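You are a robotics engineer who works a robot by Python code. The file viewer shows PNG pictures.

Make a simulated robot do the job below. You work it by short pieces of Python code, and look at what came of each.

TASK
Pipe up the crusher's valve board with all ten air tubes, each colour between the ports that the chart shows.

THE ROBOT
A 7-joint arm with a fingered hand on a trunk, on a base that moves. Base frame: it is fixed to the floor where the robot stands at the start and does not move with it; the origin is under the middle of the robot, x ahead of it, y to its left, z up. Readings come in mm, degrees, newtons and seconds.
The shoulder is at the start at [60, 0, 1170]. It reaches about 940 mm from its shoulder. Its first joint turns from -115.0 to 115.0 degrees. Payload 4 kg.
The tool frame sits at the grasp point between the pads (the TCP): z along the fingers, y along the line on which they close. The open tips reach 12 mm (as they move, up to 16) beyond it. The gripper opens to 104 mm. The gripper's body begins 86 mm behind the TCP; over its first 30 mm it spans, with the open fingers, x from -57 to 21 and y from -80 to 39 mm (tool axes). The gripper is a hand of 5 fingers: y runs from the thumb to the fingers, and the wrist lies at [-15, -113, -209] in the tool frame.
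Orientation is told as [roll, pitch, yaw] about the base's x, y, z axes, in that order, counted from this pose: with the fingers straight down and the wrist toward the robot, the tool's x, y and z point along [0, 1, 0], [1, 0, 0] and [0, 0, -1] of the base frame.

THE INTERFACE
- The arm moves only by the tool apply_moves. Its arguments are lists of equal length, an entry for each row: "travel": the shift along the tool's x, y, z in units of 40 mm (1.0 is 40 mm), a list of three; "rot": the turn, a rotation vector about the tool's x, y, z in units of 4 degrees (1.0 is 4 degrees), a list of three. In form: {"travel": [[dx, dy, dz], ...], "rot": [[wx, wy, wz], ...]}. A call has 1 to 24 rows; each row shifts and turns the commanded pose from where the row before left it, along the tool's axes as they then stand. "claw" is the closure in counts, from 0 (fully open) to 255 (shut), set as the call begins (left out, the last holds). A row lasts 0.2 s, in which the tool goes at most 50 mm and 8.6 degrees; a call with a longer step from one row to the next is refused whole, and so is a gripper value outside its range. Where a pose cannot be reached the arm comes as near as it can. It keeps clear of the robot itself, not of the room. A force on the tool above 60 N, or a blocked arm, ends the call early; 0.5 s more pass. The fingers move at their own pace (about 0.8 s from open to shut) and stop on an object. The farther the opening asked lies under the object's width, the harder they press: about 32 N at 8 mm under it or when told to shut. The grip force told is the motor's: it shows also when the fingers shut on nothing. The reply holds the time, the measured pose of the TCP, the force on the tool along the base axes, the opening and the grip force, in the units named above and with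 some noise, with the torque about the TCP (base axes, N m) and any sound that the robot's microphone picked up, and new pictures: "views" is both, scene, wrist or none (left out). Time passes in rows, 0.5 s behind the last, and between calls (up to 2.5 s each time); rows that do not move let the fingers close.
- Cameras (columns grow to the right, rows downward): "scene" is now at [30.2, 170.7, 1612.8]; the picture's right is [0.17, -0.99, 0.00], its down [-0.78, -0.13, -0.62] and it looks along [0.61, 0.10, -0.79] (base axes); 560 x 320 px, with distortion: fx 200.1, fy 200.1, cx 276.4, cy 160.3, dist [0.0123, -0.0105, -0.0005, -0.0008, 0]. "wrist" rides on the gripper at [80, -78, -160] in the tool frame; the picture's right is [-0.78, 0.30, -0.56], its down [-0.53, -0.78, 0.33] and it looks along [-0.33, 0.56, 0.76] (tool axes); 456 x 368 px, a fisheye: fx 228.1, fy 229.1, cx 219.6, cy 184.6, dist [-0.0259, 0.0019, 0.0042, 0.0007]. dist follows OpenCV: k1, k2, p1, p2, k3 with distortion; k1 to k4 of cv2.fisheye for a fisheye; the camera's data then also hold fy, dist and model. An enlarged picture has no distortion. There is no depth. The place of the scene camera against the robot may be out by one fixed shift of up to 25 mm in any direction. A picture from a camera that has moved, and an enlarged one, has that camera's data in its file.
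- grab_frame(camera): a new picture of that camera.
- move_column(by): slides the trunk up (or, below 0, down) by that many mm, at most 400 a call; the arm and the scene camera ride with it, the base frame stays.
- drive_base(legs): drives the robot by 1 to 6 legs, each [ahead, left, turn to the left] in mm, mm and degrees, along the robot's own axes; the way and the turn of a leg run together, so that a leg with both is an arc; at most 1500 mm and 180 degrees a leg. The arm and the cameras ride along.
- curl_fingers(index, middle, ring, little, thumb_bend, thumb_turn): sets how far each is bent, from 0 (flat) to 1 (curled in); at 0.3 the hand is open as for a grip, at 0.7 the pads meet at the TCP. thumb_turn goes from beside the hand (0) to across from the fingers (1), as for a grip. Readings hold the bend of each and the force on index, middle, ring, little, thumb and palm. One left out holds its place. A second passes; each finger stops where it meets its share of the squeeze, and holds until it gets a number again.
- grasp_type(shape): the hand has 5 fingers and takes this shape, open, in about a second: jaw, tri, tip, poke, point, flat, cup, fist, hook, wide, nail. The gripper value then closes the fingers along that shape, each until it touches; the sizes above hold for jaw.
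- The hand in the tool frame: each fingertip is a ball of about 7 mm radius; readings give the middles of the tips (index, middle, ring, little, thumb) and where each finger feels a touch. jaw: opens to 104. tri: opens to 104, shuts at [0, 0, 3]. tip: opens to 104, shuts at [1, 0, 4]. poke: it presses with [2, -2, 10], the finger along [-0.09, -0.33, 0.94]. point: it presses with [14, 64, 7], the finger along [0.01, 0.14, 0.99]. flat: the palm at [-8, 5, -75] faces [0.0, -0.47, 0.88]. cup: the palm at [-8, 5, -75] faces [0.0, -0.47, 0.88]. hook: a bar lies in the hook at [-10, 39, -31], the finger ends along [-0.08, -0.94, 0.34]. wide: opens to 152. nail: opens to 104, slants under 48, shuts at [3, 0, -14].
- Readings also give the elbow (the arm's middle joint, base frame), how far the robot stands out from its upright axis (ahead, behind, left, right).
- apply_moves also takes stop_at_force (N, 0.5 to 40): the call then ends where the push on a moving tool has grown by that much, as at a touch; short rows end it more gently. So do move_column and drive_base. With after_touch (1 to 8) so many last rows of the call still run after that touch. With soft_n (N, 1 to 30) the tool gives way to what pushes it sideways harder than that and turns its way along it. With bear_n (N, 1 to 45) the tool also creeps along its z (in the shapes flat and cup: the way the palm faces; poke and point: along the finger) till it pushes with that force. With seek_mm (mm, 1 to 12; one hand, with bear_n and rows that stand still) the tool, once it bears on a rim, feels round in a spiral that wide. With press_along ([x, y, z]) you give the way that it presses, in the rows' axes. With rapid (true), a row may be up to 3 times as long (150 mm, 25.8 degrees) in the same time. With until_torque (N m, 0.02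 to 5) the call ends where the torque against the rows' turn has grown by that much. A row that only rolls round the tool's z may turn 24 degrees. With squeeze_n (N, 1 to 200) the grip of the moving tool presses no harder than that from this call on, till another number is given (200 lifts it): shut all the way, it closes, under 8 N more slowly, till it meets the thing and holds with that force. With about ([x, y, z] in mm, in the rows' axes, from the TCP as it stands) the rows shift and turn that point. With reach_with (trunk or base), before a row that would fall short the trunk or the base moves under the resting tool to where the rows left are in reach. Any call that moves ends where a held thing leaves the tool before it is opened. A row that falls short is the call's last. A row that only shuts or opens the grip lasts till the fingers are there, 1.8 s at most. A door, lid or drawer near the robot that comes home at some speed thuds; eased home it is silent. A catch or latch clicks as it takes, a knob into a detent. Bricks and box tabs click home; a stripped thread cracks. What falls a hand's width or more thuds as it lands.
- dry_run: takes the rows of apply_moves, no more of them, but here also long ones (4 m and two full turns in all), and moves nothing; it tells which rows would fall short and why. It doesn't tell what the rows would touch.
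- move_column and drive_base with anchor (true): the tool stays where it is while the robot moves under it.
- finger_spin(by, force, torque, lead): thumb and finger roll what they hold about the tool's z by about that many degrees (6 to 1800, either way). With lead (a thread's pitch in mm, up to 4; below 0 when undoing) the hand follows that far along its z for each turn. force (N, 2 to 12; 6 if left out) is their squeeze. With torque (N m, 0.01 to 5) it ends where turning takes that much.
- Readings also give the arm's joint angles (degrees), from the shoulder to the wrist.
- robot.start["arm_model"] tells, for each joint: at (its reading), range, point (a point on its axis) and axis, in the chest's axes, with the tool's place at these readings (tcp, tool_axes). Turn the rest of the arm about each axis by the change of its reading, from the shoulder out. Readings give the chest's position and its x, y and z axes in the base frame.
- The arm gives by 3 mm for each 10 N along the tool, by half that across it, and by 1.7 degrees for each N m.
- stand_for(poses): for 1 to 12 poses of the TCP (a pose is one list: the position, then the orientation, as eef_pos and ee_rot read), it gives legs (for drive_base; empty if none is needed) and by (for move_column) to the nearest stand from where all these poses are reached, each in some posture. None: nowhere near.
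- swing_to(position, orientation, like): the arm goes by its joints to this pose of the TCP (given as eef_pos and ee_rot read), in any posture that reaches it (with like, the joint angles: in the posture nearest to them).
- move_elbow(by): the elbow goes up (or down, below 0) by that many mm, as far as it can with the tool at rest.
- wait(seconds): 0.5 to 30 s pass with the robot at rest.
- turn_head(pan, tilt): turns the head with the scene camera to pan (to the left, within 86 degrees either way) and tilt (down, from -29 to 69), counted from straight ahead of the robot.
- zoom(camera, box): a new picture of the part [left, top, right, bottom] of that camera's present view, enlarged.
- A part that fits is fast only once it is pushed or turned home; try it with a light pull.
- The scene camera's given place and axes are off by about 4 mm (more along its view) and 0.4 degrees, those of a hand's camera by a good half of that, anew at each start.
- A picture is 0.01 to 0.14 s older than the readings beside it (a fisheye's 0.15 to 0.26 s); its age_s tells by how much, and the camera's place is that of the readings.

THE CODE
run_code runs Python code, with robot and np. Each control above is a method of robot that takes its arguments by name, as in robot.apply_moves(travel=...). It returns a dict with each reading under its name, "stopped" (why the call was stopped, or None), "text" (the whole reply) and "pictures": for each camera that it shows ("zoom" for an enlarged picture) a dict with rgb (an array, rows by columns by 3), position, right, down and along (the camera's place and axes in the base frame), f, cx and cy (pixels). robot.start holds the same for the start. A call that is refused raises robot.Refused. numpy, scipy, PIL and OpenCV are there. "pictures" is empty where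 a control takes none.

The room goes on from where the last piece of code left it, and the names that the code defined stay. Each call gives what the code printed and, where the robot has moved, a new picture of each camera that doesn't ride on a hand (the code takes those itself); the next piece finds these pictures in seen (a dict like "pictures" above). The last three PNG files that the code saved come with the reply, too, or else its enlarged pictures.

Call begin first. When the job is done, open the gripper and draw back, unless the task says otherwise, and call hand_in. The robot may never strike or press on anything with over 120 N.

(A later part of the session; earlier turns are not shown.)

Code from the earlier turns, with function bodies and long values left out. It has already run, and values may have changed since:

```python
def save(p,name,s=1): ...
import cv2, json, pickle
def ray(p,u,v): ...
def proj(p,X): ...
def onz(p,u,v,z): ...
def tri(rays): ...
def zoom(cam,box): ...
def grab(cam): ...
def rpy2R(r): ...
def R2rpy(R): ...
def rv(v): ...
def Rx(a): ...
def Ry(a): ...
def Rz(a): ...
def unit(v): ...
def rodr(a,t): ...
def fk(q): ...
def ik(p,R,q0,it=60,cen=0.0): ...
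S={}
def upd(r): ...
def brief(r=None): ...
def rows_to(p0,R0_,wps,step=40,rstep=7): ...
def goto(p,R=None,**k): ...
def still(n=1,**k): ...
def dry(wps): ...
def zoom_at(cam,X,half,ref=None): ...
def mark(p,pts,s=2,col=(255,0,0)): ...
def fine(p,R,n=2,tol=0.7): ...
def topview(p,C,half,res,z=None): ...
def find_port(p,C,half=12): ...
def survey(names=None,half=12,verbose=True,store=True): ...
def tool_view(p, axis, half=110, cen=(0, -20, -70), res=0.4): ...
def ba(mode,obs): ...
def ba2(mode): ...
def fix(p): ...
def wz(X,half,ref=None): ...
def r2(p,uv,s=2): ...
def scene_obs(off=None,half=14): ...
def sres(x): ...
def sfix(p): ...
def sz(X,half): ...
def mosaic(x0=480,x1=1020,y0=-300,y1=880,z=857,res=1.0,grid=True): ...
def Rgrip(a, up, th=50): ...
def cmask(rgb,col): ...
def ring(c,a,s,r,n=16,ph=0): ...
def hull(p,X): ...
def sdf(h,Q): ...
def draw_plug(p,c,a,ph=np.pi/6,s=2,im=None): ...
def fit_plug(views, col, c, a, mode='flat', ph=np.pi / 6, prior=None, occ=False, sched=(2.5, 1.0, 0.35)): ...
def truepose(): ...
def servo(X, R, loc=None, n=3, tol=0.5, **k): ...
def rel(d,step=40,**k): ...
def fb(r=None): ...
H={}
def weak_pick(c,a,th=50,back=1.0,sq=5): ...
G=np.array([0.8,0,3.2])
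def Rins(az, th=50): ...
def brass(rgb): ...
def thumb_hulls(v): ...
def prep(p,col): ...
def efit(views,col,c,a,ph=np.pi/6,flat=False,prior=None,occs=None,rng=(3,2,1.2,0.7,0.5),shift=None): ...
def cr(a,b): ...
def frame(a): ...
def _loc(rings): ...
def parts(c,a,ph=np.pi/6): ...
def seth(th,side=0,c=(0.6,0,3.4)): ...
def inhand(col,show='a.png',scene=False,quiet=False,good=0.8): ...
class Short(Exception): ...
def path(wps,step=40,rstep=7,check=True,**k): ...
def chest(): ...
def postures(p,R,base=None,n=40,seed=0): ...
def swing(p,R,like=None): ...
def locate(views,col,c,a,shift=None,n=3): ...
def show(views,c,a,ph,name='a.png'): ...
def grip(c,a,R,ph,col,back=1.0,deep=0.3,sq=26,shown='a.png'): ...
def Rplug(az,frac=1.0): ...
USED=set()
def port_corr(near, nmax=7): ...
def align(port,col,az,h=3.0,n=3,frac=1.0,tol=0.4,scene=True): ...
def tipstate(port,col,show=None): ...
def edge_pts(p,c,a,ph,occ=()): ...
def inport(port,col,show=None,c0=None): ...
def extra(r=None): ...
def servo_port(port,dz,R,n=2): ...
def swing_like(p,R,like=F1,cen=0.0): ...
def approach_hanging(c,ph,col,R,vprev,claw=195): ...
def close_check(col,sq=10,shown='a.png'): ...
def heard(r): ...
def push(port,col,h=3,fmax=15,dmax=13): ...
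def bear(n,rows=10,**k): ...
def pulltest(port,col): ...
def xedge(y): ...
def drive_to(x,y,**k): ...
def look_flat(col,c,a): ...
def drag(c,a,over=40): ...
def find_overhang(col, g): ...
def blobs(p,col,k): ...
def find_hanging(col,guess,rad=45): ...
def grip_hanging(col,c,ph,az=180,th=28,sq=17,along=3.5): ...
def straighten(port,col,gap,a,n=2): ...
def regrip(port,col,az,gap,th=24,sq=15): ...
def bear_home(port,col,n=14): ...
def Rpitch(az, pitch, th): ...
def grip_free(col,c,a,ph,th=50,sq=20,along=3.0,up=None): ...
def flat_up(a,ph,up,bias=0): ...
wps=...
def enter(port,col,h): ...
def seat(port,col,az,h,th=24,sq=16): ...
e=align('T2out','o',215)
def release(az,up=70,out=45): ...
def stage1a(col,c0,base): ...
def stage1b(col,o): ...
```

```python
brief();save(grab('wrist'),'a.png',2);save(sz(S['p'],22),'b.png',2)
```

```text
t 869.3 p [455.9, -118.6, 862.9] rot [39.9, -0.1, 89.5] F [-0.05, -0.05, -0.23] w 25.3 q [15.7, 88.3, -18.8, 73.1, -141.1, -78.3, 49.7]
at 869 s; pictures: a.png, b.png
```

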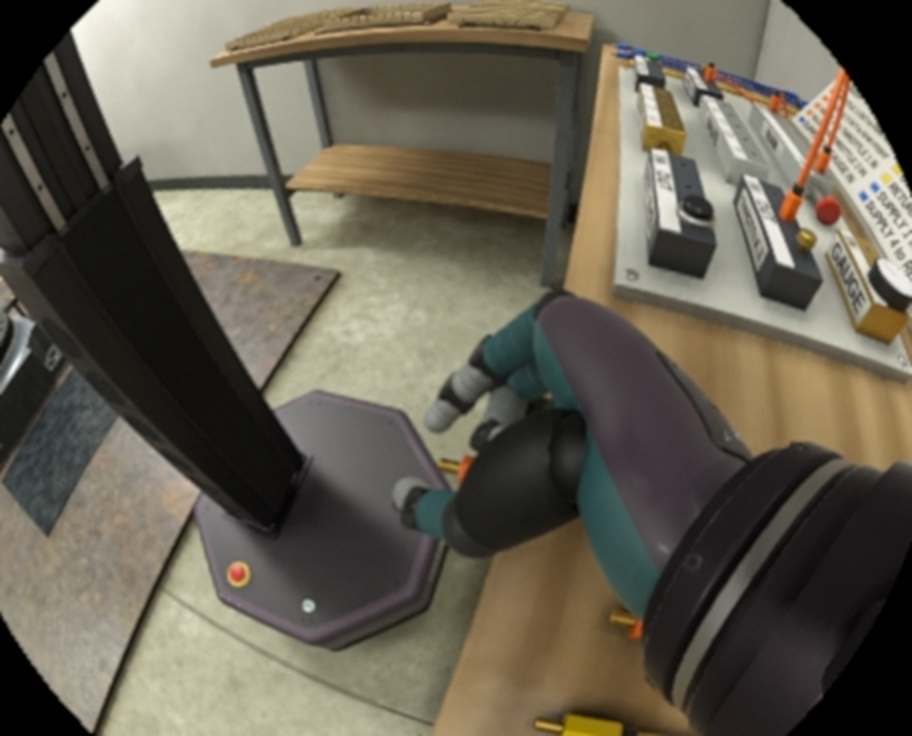

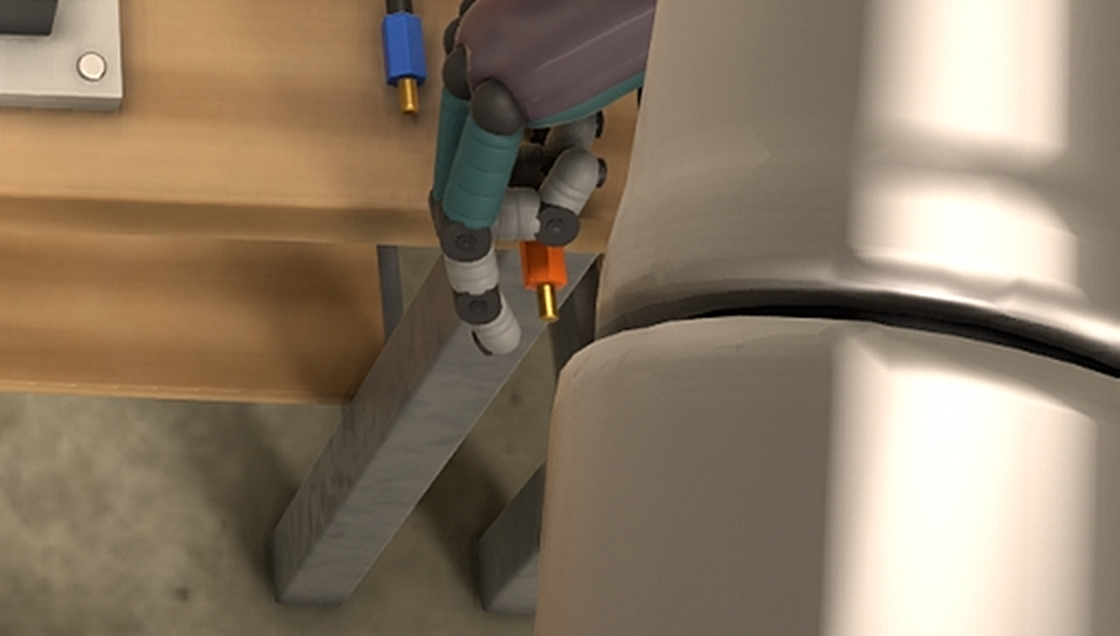

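```python
def find_overhang(col,g):
    y=g[1];xe=xedge(y);R=rpy2R([40,0,90])
    path([(S['p']+[0,0,20],R),([xe+28,y,888],R)],step=15);still(2)
    X=np.array([xe-20,y,853.]);v=wz(X,48);kv=v['f']/((X-v['position'])@v['along'])
    bl=[onz(v,*b,853) for b,n in blobs(v,col,int(8*kv)|1)];c0=min(bl,key=lambda p:np.linalg.norm((p-X)*[0.3,1,1]))
    v=wz(c0,28);s_=sz(c0,10);occ=thumb_hulls(v)
    o=efit([v,s_],col,c0,[-1,0,-0.1],np.pi/6,occs=[occ,()],shift=[1e-3,1.0],rng=(5,3,2,1.2,0.7,0.5),prior=lambda c,a:np.array([(c[2]-(854.5-0.16*max(0,xe-c[0])))/1.0]));print(o);show([v,s_],*o[:3],name='c.png');return o
def stage1b(col,o):
    c,a,ph=o[:3];R=Rgrip(a,[0,0,1],48);al=R.T@a;d=R@unit(cr(al,(0,1,0)));g=c-1.0*a+1.0*d
    g=g+a*max(0,g[0]-(xedge(g[1])-12))
    servo(g-12*d,R,n=1,step=10);print(servo(g,R,step=4)-g,S['r']['mean force'])
    H.update(c=G+al,a=al,ph=ph);along,off=close_check(col,12,'b.png')
    return off
o=find_overhang('o',S['p']);stage1b('o',o)
```

```text
(array([ 481.63, -120.26,  853.32]), array([-1.  ,  0.04, -0.06]), np.float64(0.5454586437292436), [0.9556297063827515, 0.9456638097763062], array([ 0.  ,  0.  , -1.01,  0.58]))
[ 0.2  -0.38  0.57] [0.17, -0.13, 0.28]
  w 10.2 gf 12.4 tips [1.1, 7.9, 3.9] [-0.1, -13.7, 1.9] ff [10.0, 0.1, 0.0, 0.1, 10.4, 0.0] touch [[3.0, 4.0, 3.4], None, None, None, [-0.1, -9.7, 2.7]] F [0.05, 0.04, -0.01]
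inhand c [ 2.42 -2.34  1.47] theta 50.0 side -8.1 along 0.5 off -2.3 world a [-0.99 -0.11 -0.03] tip [ 459.55 -125.3   854.68] q 0.91
at 879 s; pictures: scene, c.png, b.png
```

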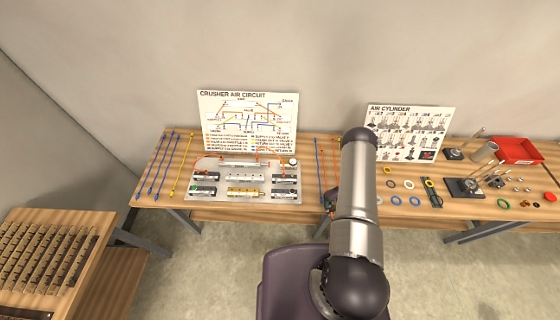

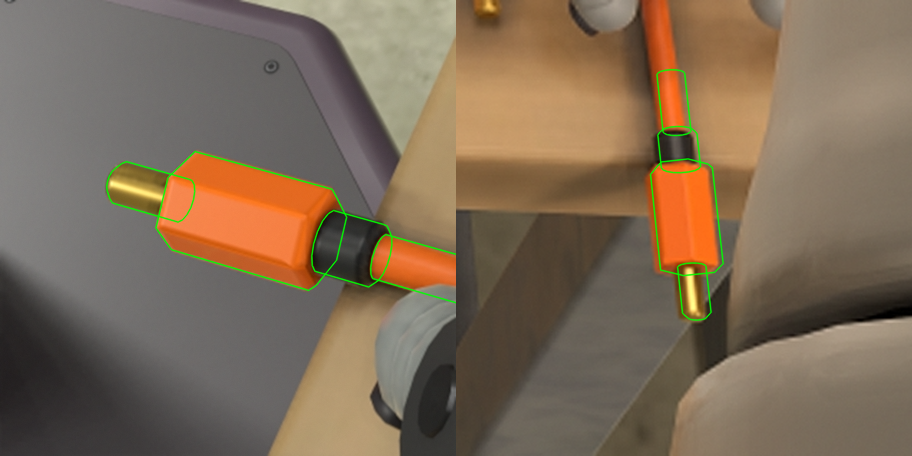

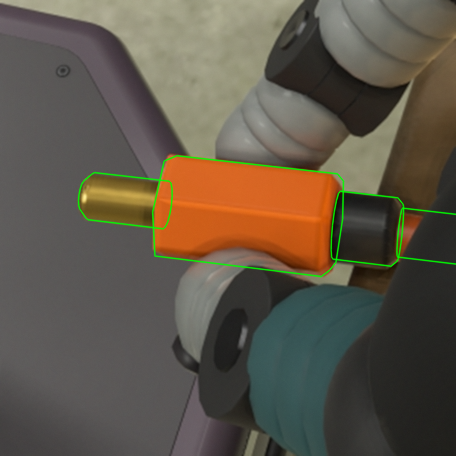

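```python
def held():
    return S['r']['finger forces'][0]>1.5
def stage1c(y0,lane):
    xe=xedge(y0);Rp=rpy2R([35,0,90])
    r=path([([xe-25,y0,920],Rp),([xe-40,y0,1100],Rp),([xe-70,y0,1280],Rp)],step=14,rstep=4);assert held(),'lost'
    xe=xedge(lane)
    r=path([([xe-125,lane,1280],Rp)],step=10);upd(robot.wait(seconds=1.5))
    r=path([([xe-125,lane,1000],Rp)],step=14);fb();assert held(),'lost'
    r=path([([xe+25,lane,970],rpy2R([25,0,90])),([xe+155,lane,930],rpy2R([5,0,90])),([xe+290,lane,900],rpy2R([-10,0,90]))],step=10,rstep=4,squeeze_n=7.5 if S['r']['gripper_force']>9 else 16);fb();assert held(),'lost'
    r=path([([xe+316,lane,872],rpy2R([-12,0,90]))],step=6,rstep=4);still(1)
    save(sz([xe+130,lane,860],40),'a.png',1.5)
    still(4,claw=200);path([([xe+308,lane,940],rpy2R([-12,0,90]))],step=15)
    path([([xe+140,lane,1020],Rins(180,20)),([xe-50,lane+5,960],Rins(180,32))],step=35);upd(robot.wait(seconds=2));brief()
stage1c(-121,-48)
c,a,ph,v=find_hanging('o',[455,-48,822])
```

```text
w 7.4 gf 9.0 tips [1.5, 9.2, 4.8] [0.8, -13.4, 3.5] ff [7.5, 0.0, 0.0, 0.0, 8.0, 0.0] touch [[2.1, 4.5, 2.1], None, None, None, [2.2, -8.0, 3.4]] F [0.3, 0.5, -1.5]
  w 6.1 gf 7.0 tips [2.0, 9.9, 4.9] [0.2, -13.3, 3.4] ff [6.7, 0.0, 0.1, 0.0, 6.8, 0.0] touch [[2.4, 4.8, 4.1], None, None, None, [1.3, -6.6, 4.0]] F [0.2, -0.4, 0.2]
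t 916.3 p [448.1, -43.0, 959.2] rot [-31.8, -0.3, 89.9] F [0.17, -0.05, 0.12] w 24.0 q [43.7, 61.4, 1.1, 132.3, -85.1, -46.0, -64.6]
Traceback (most recent call last):
  File "code105", line 16, in <module>
    c,a,ph,v=find_hanging('o',[455,-48,822])
             ~~~~~~~~~~~~^^^^^^^^^^^^^^^^^^^
  File "code89", line 17, in find_hanging
    save(np.hstack([v['rgb'],cv2.resize(s_['rgb'],(803,456))]),'a.png');raise Exception('not found %s'%(best,))
                                                                        ^^^^^^^^^^^^^^^^^^^^^^^^^^^^^^^^^^^^^^^
Exception: not found None
at 916 s; pictures: scene, a.png
```

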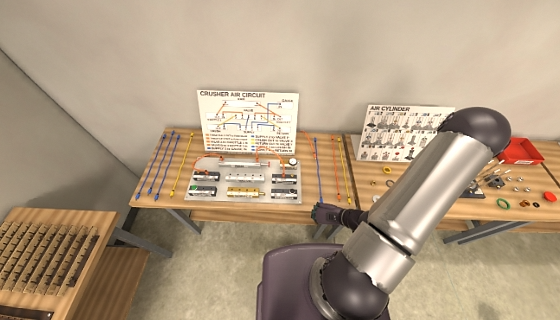

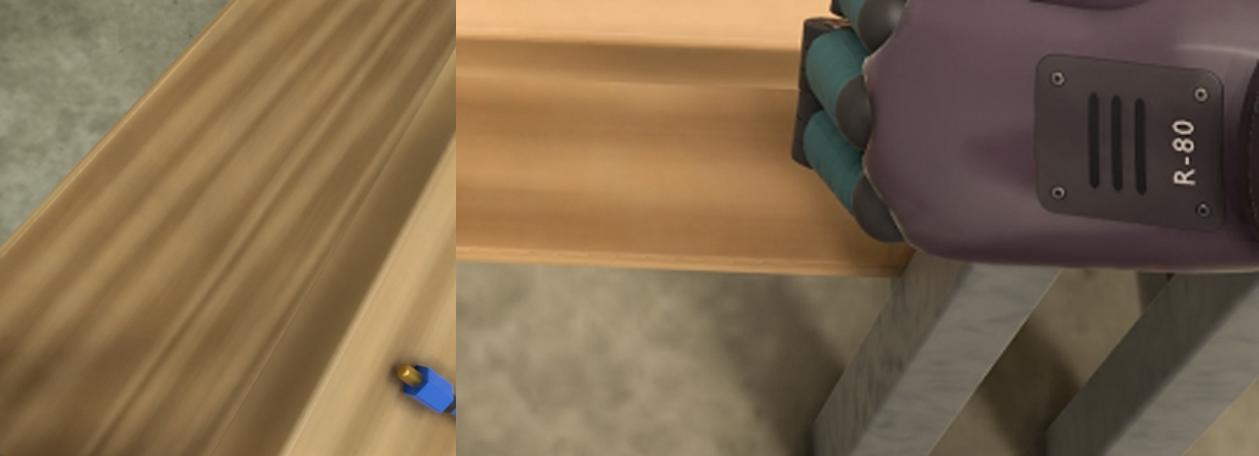

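```python
print(S['r']['text'][-200:])
save(grab('wrist'),'a.png',2)
r=upd(robot.turn_head(pan=-15,tilt=69));save(r['pictures']['scene'],'b.png',2)
```

```text
.3, 0.1]
stands out: [362.0, 276.0, 276.0, 290.0]
chest position: [127.1, -6.3, 1317.9]
chest axes: [[1.0, -0.0006, -0.0011], [0.0006, 1.0, 0.0002], [0.0011, -0.0002, 1.0]]
head pan, tilt: [0.0, 55.0]
at 917 s; pictures: scene, a.png, b.png
```

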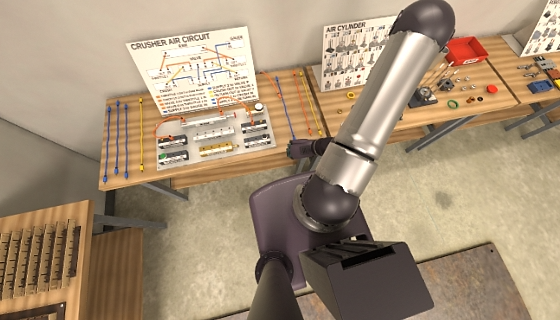

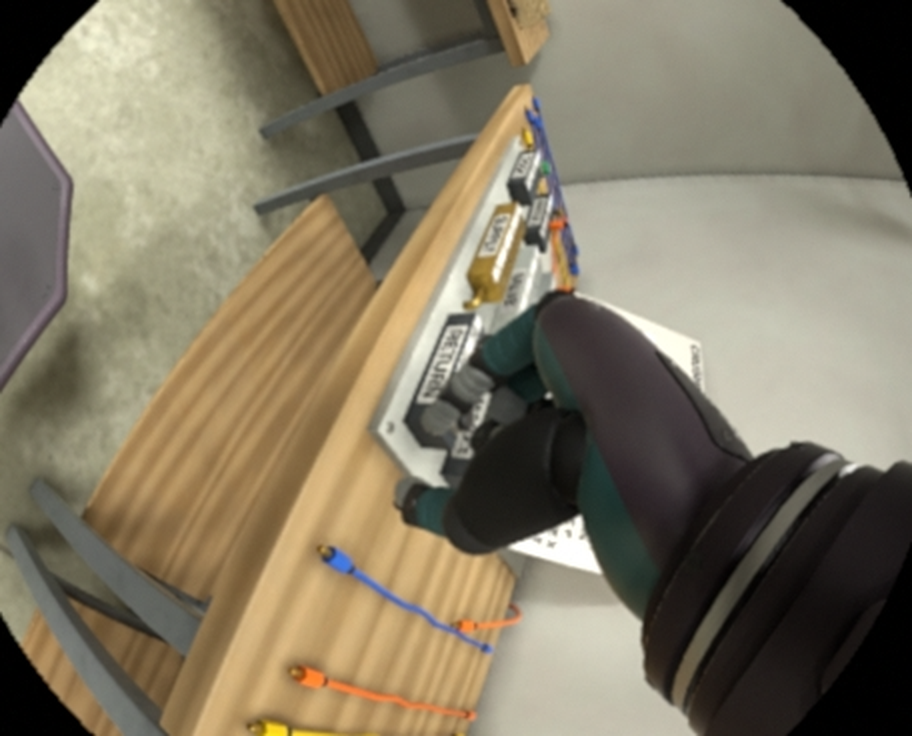

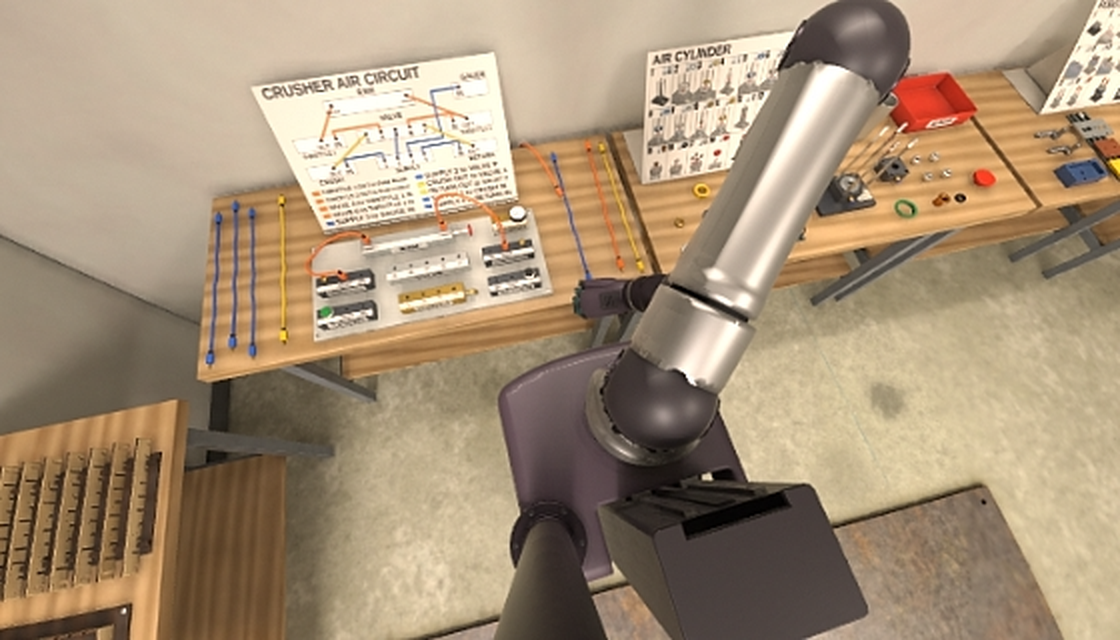

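```python
r=upd(robot.turn_head(pan=0,tilt=50))
save(sz([900,-20,860],22),'a.png',2)
path([([600,-80,1080],Rins(180,20)),([720,-90,1060],Rins(180,25))],step=30);still(2)
save(wz([920,-20,860],70),'b.png',2)
```

```text
at 922 s; pictures: scene, a.png, b.png
```

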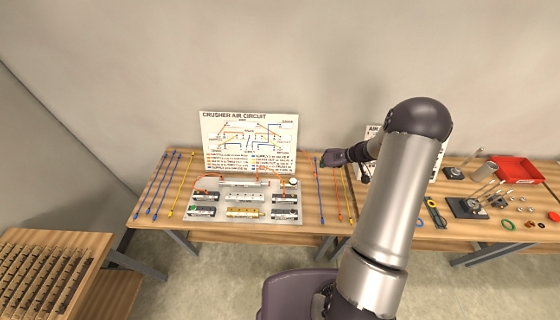

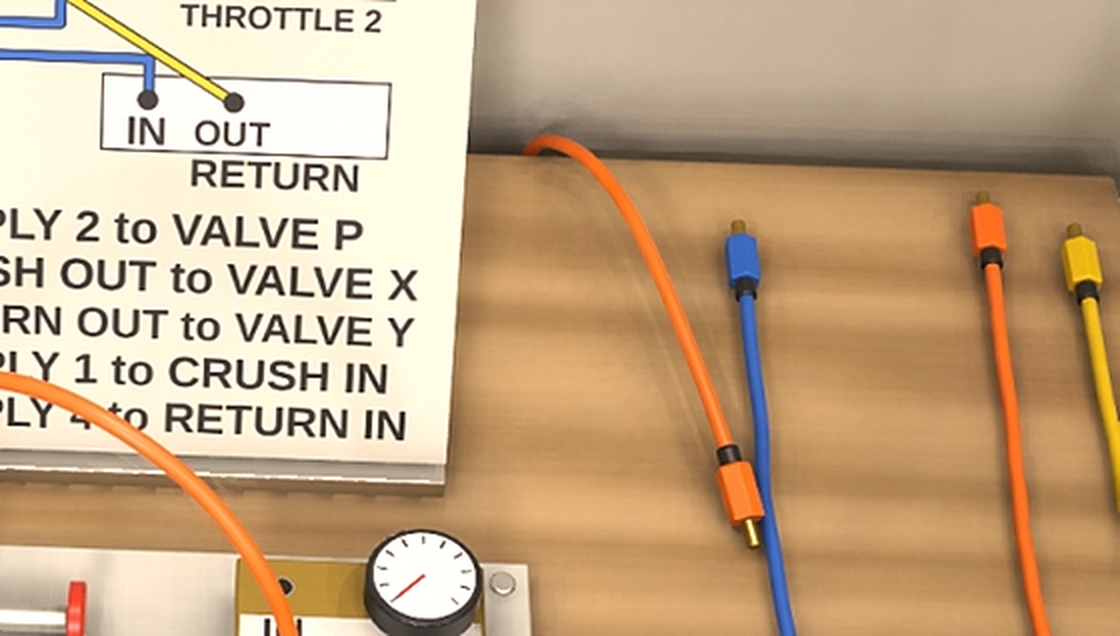

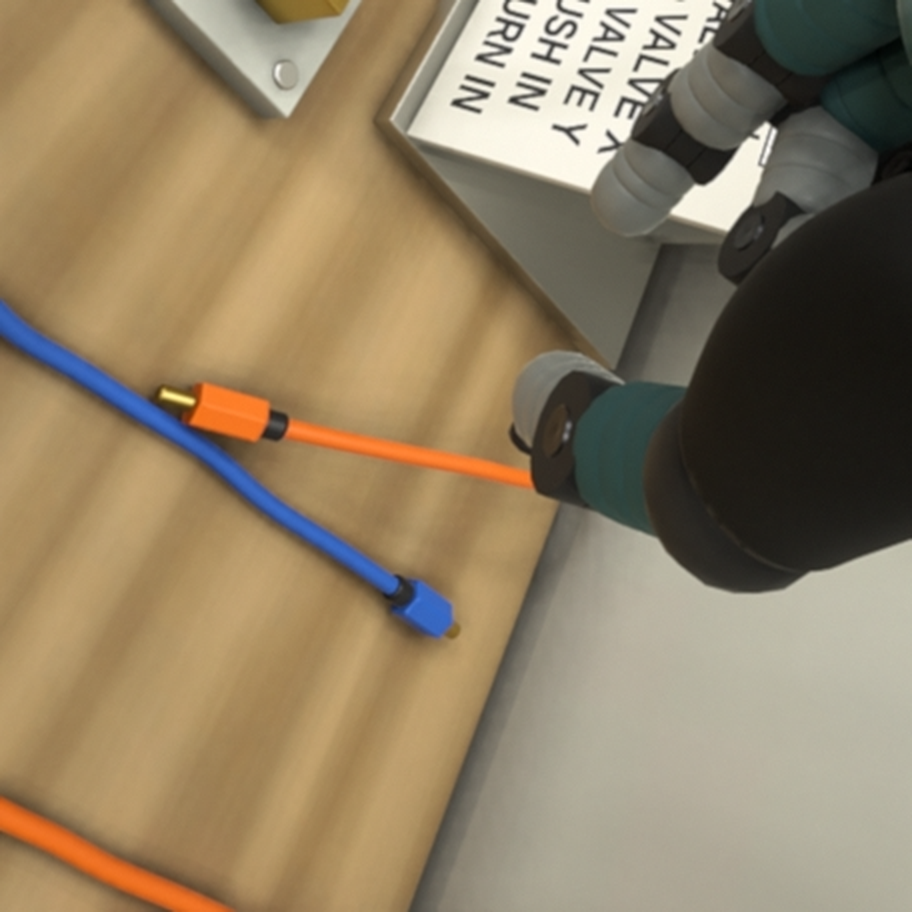

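```python
v0=wz([920,-20,860],70);c0=onz(v0,231/2,411/2,856);c1=onz(v0,276/2,426/2,856);print(c0,c1)
v=wz(c0,22);s_=sz(c0,9)
c,a,ph=locate([v,s_],'o',c0,c0-c1,shift=[1e-3,1.0]);show([v,s_],c,a,ph,'c.png')
v2=wz(c+[15,0,0],50);im,P=topview(v2,[c[0]+15,c[1],853],60,0.15)
n=im.shape[0]
for k in range(-60,61,10):
    q=int(n/2+k/0.15);cv2.line(im,(0,q),(n,q),(0,255,255),1);cv2.line(im,(q,0),(q,n),(0,255,255),1)
save(im,'a.png')
```

```text
[817.82 -79.97 856.  ] [836.25 -76.   856.  ]
plug c [812.8  -82.28 860.64] a [-0.93 -0.21 -0.32] q [0.89 0.78] shift [-0.    0.   -0.87 -0.8 ]
at 922 s; pictures: c.png, a.png
```

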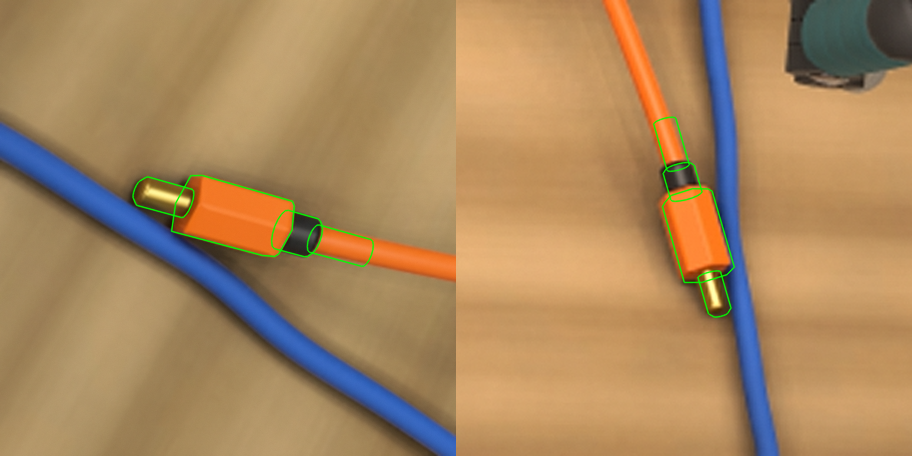

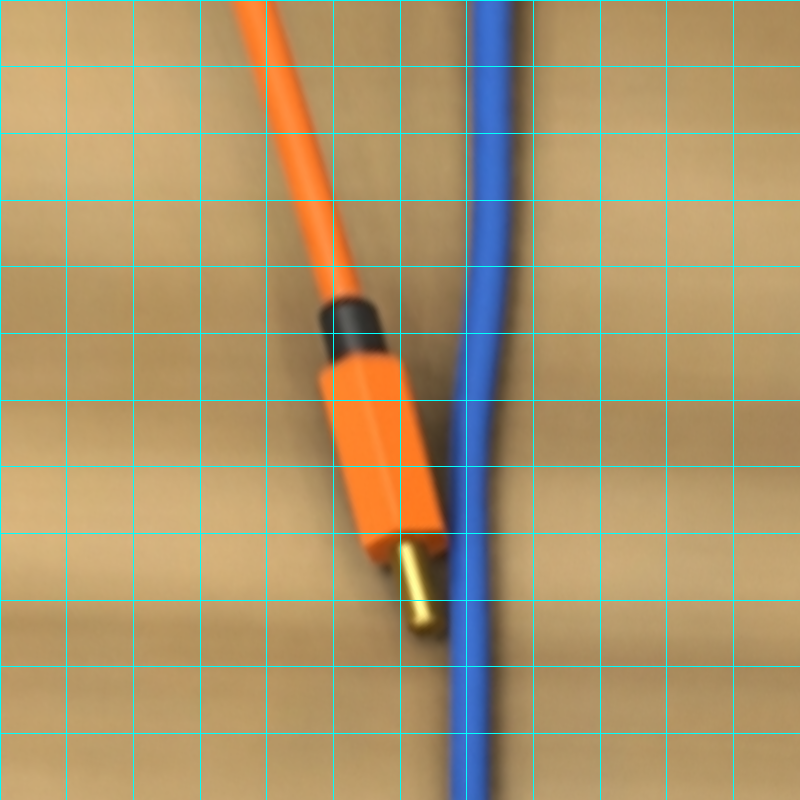

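```python
cR,aR,phR=c.copy(),a.copy(),ph
path([([640,-90,1060],Rins(180,20))],step=30)
drive_to(170,-110);upd(robot.move_column(by=-80));brief()
R=Rgrip(aR,[-0.45,0,1],78);print(R2rpy(R));g=cR-6*aR
print(dry([(g+[0,0,90],R),(g,R)]))
path([(g+[30,8,70],R)],step=25,claw=207);still(2);brief();print(S['r']['elbow'])
v=wz(cR,24);o=efit([v],'o',cR,aR,phR,occs=[thumb_hulls(v)],prior=lambda cc,aa:np.array([((cc+22*aa)[2]-853.3)/0.5]),rng=(4,2,1,0.5));print(o);show([v],*o[:3],name='c.png')
```

```text
t 926.8 p [683.6, -195.4, 979.1] rot [-20.1, 0.1, 89.6] F [-0.2, -0.4, 0.2] w 24.0 q [22.3, 47.2, -4.9, 100.8, -118.6, -53.6, 9.9]
[ -6.51   4.89 100.96]
every row is in reach
fingertips at the last pose, as now bent (base frame): [[814.0, -62.0, 856.0], [820.0, -80.0, 910.0], [836.0, -79.0, 919.0], [846.0, -79.0, 927.0], [821.0, -99.0, 860.0]]
t 930.0 p [849.6, -70.5, 927.8] rot [-6.3, 4.8, 100.9] F [0.16, 0.26, 0.02] w 18.9 q [0.5, 74.1, -10.4, 48.7, -133.6, -69.0, 51.0]
[563.5, -115.6, 1333.8]
(array([814.38, -81.79, 859.33]), array([-0.93, -0.22, -0.29]), np.float64(0.47885115015370855), [0.8491033315658569], array([-0.,  0.]))
at 930 s; pictures: scene, c.png
```

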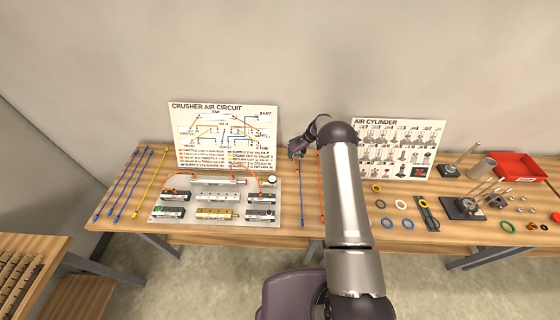

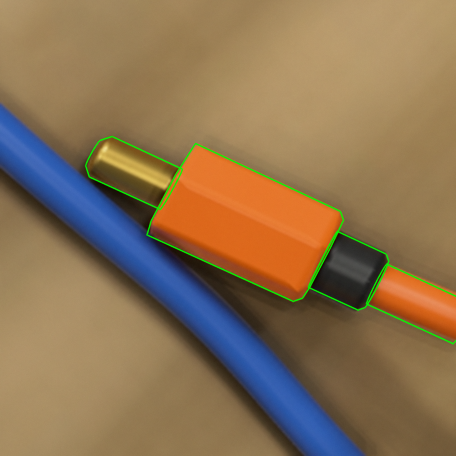

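```python
cR,aR,phR=o[:3];g=cR-6*aR+[0,0.7,0]
still(1,claw=213)
servo(g+[0,0,12],R,n=2,step=12)
r=rel([0,0,-11.8],step=2,stop_at_force=5);still(2);p,Rt=truepose();print(p+Rt@G-g);fb()
al=R.T@aR;H.update(c=G+6*al,a=al,ph=phR);close_check('o',9,'b.png')
```

```text
[1.75 0.49 1.42]
  w 18.2 gf 0.1 tips [0.3, 15.9, 4.1] [0.3, -17.2, 3.3] ff [0.0, 0.0, 0.1, 0.0, 0.0, 0.0] touch None F [0.06, -0.01, 0.06]
  w 11.8 gf 8.6 tips [1.0, 8.9, 3.2] [0.2, -13.1, 2.6] ff [7.4, 0.0, 0.0, 0.0, 7.4, 0.1] touch [[1.1, 4.9, 1.9], None, None, None, [-0.2, -7.9, 3.2]] F [-0.07, -0.24, 0.03]
inhand c [ 7.9  -0.93  7.07] theta 58.3 side 7.9 along 8.5 off -0.3 world a [-0.78 -0.07 -0.63] tip [798.47 -83.36 844.12] q 0.77
at 938 s; pictures: scene, b.png
```

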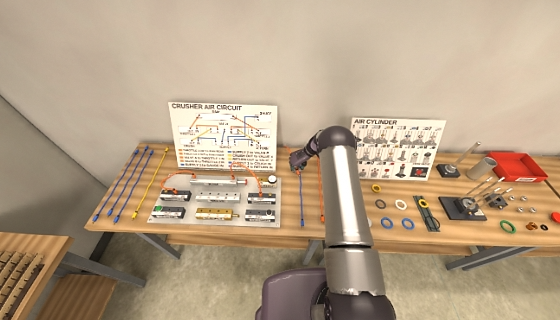

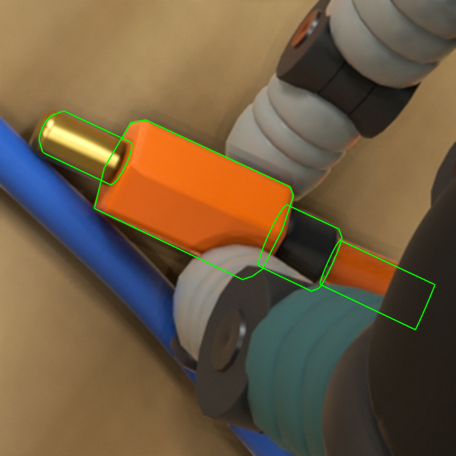

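```python
r=path([(S['p']+[-25,10,8],S['R']),(S['p']+[-230,32,8],S['R'])],step=6,stop_at_force=4);fb();brief()
save(sz([780,-50,860],38),'a.png',2)
```

```text
STOPPED: stopped in row 14: the force on the tool changed by as much as was asked; the commanded pose now lies on the row's line, as far along as the tool got
  w 8.3 gf 8.9 tips [1.2, 9.2, 3.6] [0.9, -10.1, 0.6] ff [6.9, 0.0, 0.0, 0.0, 6.9, 0.0] touch [[0.5, 8.3, 3.9], None, None, None, [0.4, -4.2, 3.7]] F [2.7, 0.7, 0.1]
t 947.5 p [639.0, -52.7, 874.8] rot [-7.0, 4.9, 101.1] F [2.7, 0.7, 0.1] w 8.3 q [3.8, 58.1, -1.2, 101.5, -121.4, -40.3, 19.2]
at 948 s; pictures: scene, a.png
```

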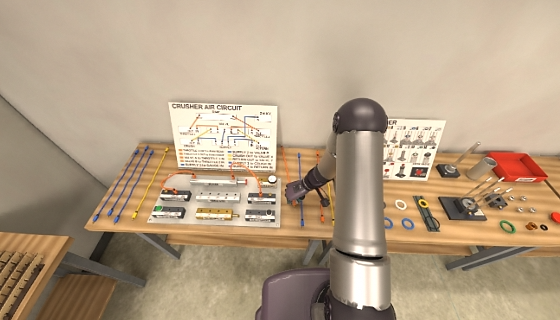

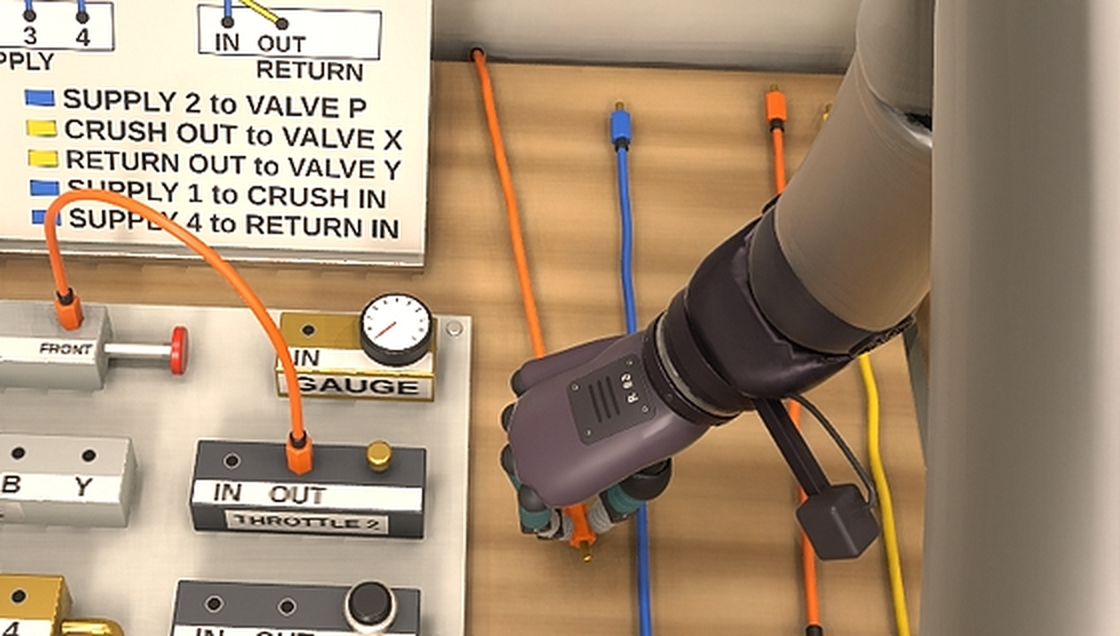

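```python
p,Rt=truepose();g=p+Rt@G;Bc=np.array([992,-20,853.]);rad=np.linalg.norm(g-Bc);print(rad)
u=unit(np.r_[(g-Bc)[:2],0]);R=S['R'].copy();ax=np.cross([0,0,1],u)
def arcpt(el,r): return Bc+r*(u*np.cos(np.radians(el))+np.array([0,0,1])*np.sin(np.radians(el)))-R@G
wps=[(arcpt(4,rad-14),R)]+[(arcpt(el,rad-16),R) for el in (15,28,40,52)]
r=path(wps,step=8,stop_at_force=3);fb()
r=path([(arcpt(55,rad+50),R)],step=4,stop_at_force=2.5);fb();brief()
save(sz([850,-30,1000],45),'a.png',2)
```

```text
356.0651461434093
  w 8.4 gf 9.5 tips [1.1, 11.6, 4.7] [-0.1, -10.7, 2.9] ff [8.0, 0.0, 0.0, 0.1, 8.0, 0.1] touch [[1.2, 6.0, 3.7], None, None, None, [-0.5, -6.5, 3.2]] F [-0.1, -0.1, -0.1]
  w 8.4 gf 9.3 tips [1.1, 11.6, 4.7] [-0.1, -10.7, 2.9] ff [7.9, 0.0, 0.1, 0.1, 8.1, 0.0] touch [[0.5, 6.7, 4.1], None, None, None, [0.5, -5.7, 2.9]] F [0.1, 0.5, -0.9]
t 968.1 p [761.8, -43.1, 1188.0] rot [-6.8, 4.9, 101.2] F [0.1, 0.5, -0.9] w 8.4 q [-5.6, 37.4, -13.5, 71.9, -138.6, -79.5, 59.8]
at 968 s; pictures: scene, a.png
```

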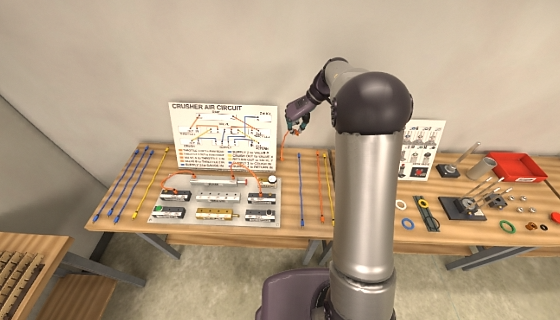

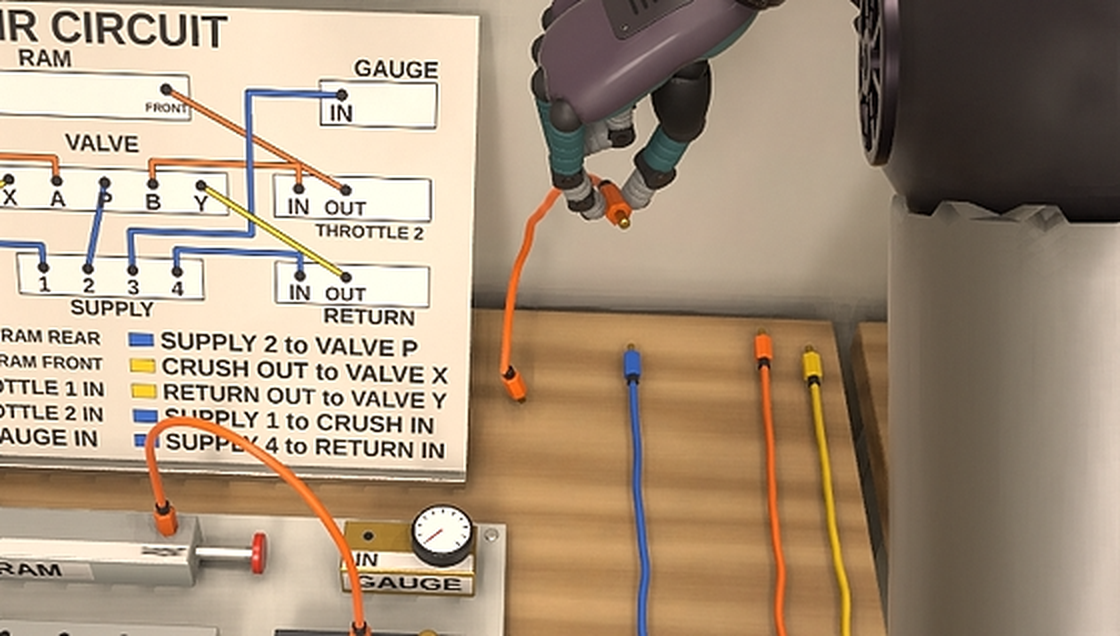

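```python
r=path([([740,-45,1300],S['R'])],step=14);upd(robot.move_column(by=80,anchor=True))
drive_to(70,0);brief();fb()
wps=[([600,60,1300],rpy2R([0,0,60])),([440,30,1290],rpy2R([10,0,20]))]
r=path(wps,step=14,rstep=5);upd(robot.wait(seconds=3));brief();fb();print(S['r']['elbow'])
save(grab('wrist'),'b.png',1.5);save(sz([440,0,1050],70),'a.png',1.5)
```

```text
t 977.3 p [638.6, 75.7, 1300.6] rot [-6.8, 4.9, 101.3] F [-0.5, 0.7, -0.6] w 7.4 q [-5.6, 32.1, -13.0, 74.0, -140.2, -81.7, 61.8]
  w 7.4 gf 8.5 tips [1.2, 10.5, 4.2] [1.2, -12.3, 3.0] ff [7.9, 0.0, 0.1, 0.0, 7.9, 0.0] touch [[1.6, 6.1, 3.8], None, None, None, [0.6, -6.2, 3.7]] F [-0.5, 0.7, -0.6]
t 986.1 p [439.4, 28.8, 1289.8] rot [9.9, 0.2, 20.1] F [0.04, -0.23, -0.21] w 8.0 q [-8.3, -13.5, -20.7, 130.5, -144.9, -39.8, 127.3]
  w 8.0 gf 8.6 tips [1.2, 10.5, 4.2] [-0.1, -11.7, 2.2] ff [8.8, 0.0, 0.0, 0.0, 8.8, 0.0] touch [[1.8, 6.2, 4.5], None, None, None, [0.7, -6.1, 2.6]] F [0.04, -0.23, -0.21]
[45.7, -8.2, 1656.4]
at 987 s; pictures: scene, b.png, a.png
```

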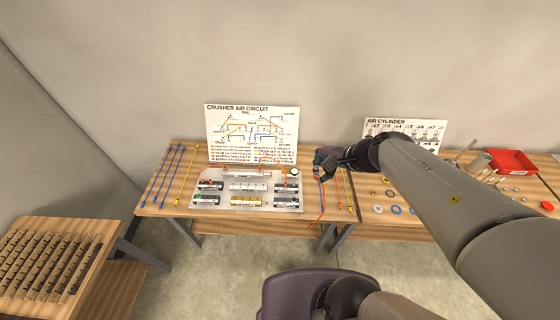

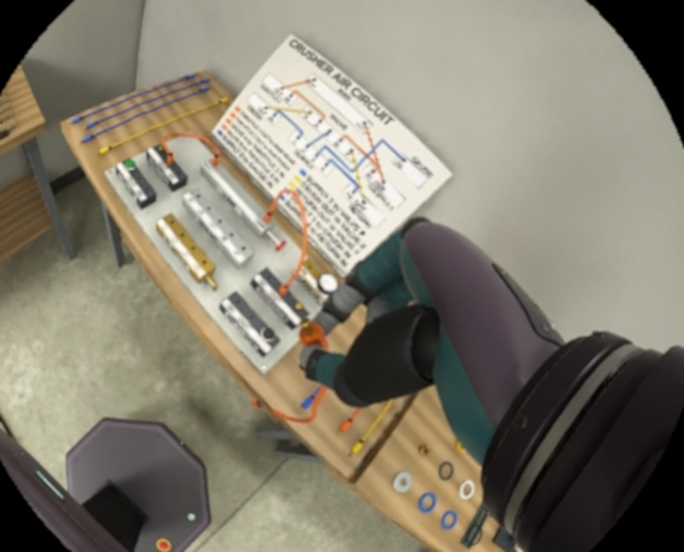

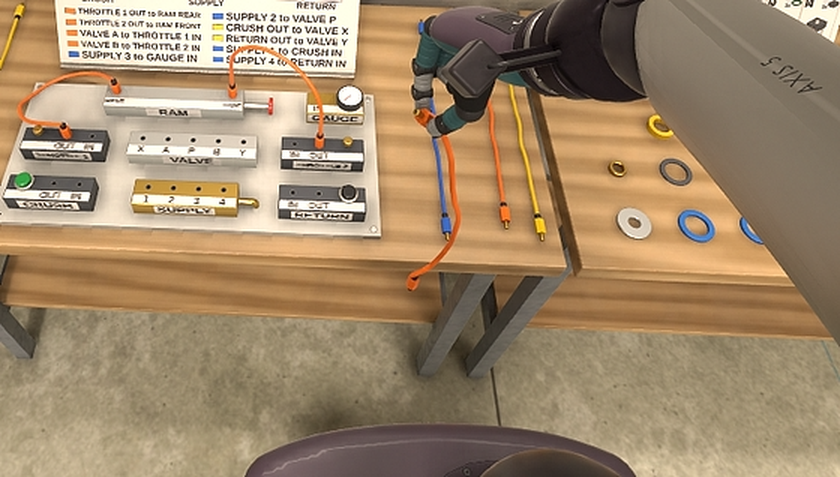

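```python
Rh=rpy2R([10,0,20])
r=path([([425,-25,1280],Rh),([425,-30,1000],Rh)],step=14);fb();brief()
save(sz([450,-30,850],45),'a.png',1.5)
r=path([([530,-40,970],Rh),([660,-45,930],rpy2R([5,0,30])),([785,-48,900],rpy2R([0,0,40]))],step=10,rstep=4);fb();brief();still(2)
save(sz([620,-45,860],40),'b.png',1.5)
```

```text
w 8.9 gf 8.5 tips [1.2, 10.5, 4.2] [1.0, -12.2, 2.4] ff [8.2, 0.0, 0.0, 0.0, 8.3, 0.0] touch [[0.6, 4.9, 4.7], None, None, None, [1.5, -7.1, 3.4]] F [0.2, -0.3, 0.3]
t 996.3 p [425.4, -30.0, 999.4] rot [9.7, -0.2, 20.1] F [0.2, -0.3, 0.3] w 8.9 q [4.9, 52.0, -24.3, 135.3, -60.1, -56.8, 24.8]
  w 6.9 gf 8.9 tips [1.7, 10.0, 3.7] [-0.3, -11.7, 2.3] ff [8.5, 0.0, 0.1, 0.1, 8.8, 0.0] touch [[1.2, 6.1, 5.0], None, None, None, [0.2, -6.9, 4.0]] F [-0.8, -1.0, 0.1]
t 1005.8 p [783.2, -45.5, 896.9] rot [0.4, 0.0, 40.0] F [-0.8, -1.0, 0.1] w 6.9 q [1.7, 86.0, -25.4, 51.7, -93.8, -46.3, 75.6]
at 1007 s; pictures: scene, a.png, b.png
```

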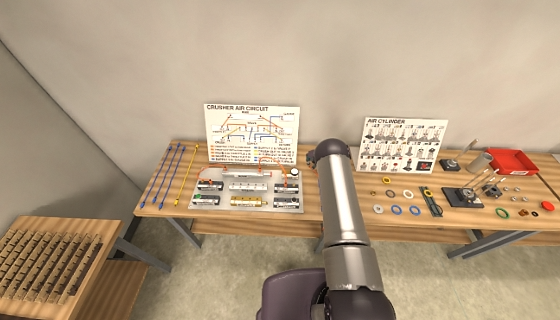

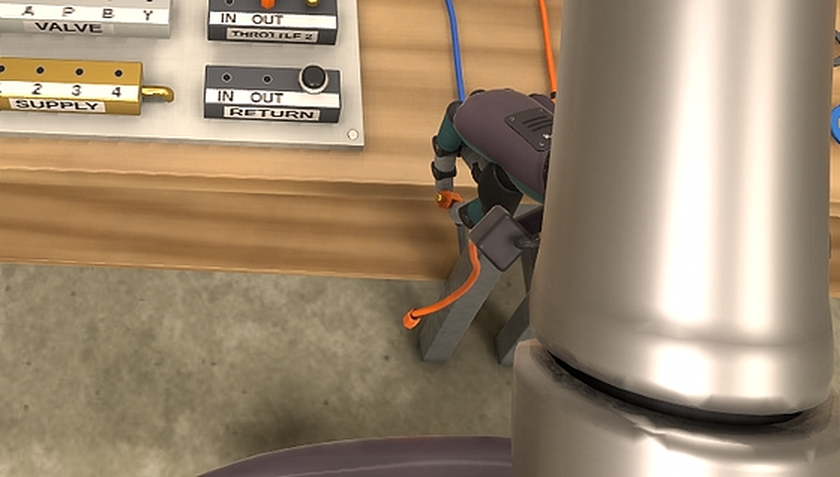

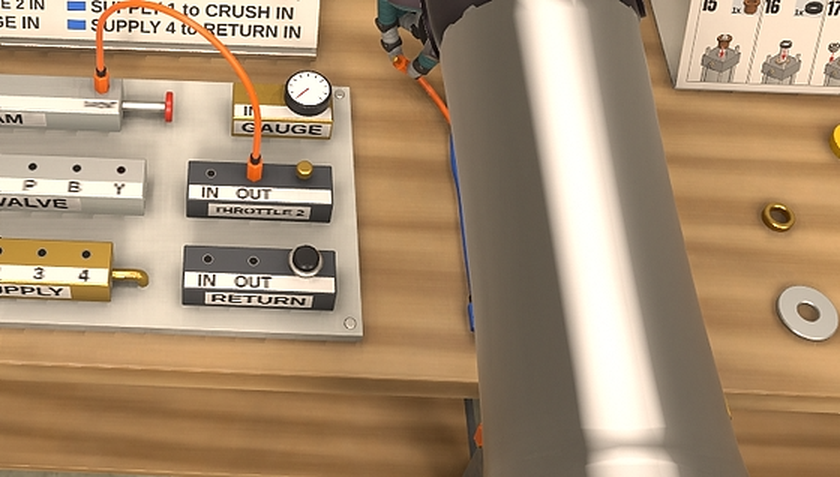

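```python
r=path([([797,-50,872],rpy2R([0,0,45]))],step=6,rstep=4);still(4,claw=200);path([([790,-50,950],S['R'])],step=15)
path([([620,-70,1050],rpy2R([-10,0,70]))],step=35)
upd(robot.turn_head(pan=0,tilt=55))
swing_like([440,-100,960],Rins(180,32));upd(robot.wait(seconds=2));brief()
save(sz([600,-80,860],40),'a.png',1.5)
c,a,ph,v=find_hanging('o',[455,-95,822],60)
```

```text
t 1021.4 p [439.9, -100.9, 961.1] rot [-31.9, -0.3, 89.9] F [0.05, 0.24, -0.07] w 23.4 q [47.0, 59.3, 1.6, 119.9, -102.0, -46.3, -44.4]
plug c [450.64 -84.7  714.86] a [ 0.01  0.   -1.  ] q [0.89 0.97] shift [-0.    0.   -0.48 -0.03]
at 1021 s; pictures: scene, a.png, c.png
```

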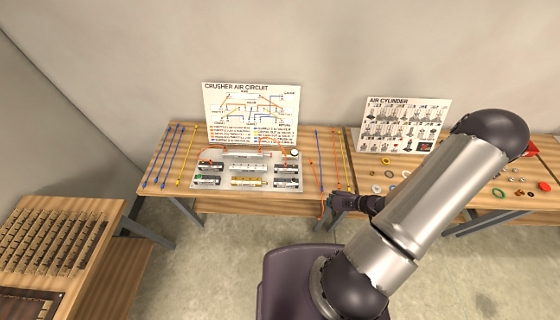

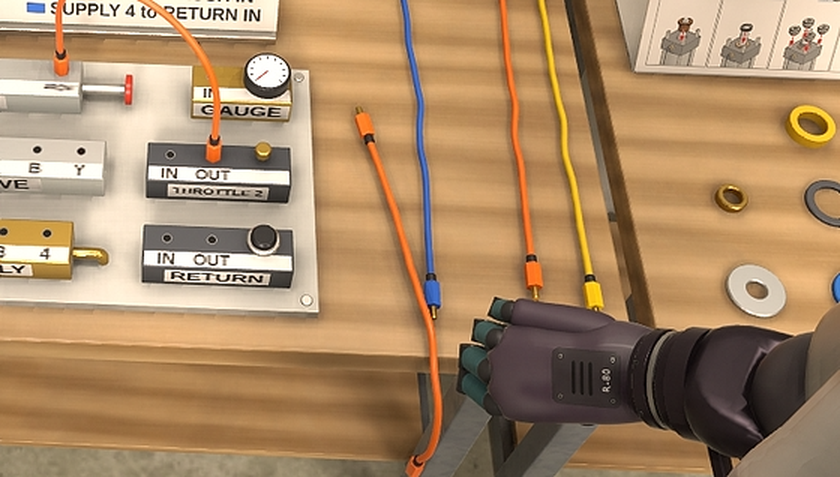

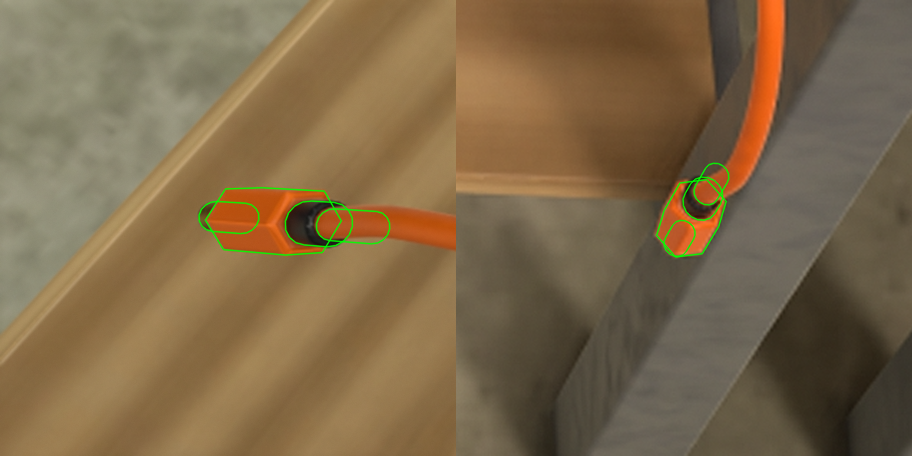

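```python
a=np.array([0,0,-1.]) if a[2]<-0.995 else a
up=flat_up(a,ph,[-1,0,0]);print(up)
ok=grip_free('o',c,a,ph,th=52,up=up,sq=17,along=3.5);fb();brief()
```

```text
roll to flats -23
[-0.92  0.39 -0.  ]
Traceback (most recent call last):
  File "code116", line 4, in <module>
    ok=grip_free('o',c,a,ph,th=52,up=up,sq=17,along=3.5);fb();brief()
  File "code97", line 7, in grip_free
    path([(g-35*d-R@G,R)],step=25);servo(g-15*d,R,n=1,step=12)
    ~~~~^^^^^^^^^^^^^^^^^^^^^^^^^^
  File "code43", line 6, in path
    if not t.startswith('every'): raise Short(t.split('\n')[0])
                                  ^^^^^^^^^^^^^^^^^^^^^^^^^^^^^
Short: would fall short: row 5 (row 5: the arm would meet the robot's body; short by 16.0 mm and 2.0 degrees; the last pose is in reach with the trunk moved by -50.0 mm; with reach_with the robot looks for a place from which the rows are in reach)
at 1022 s; pictures: scene
```

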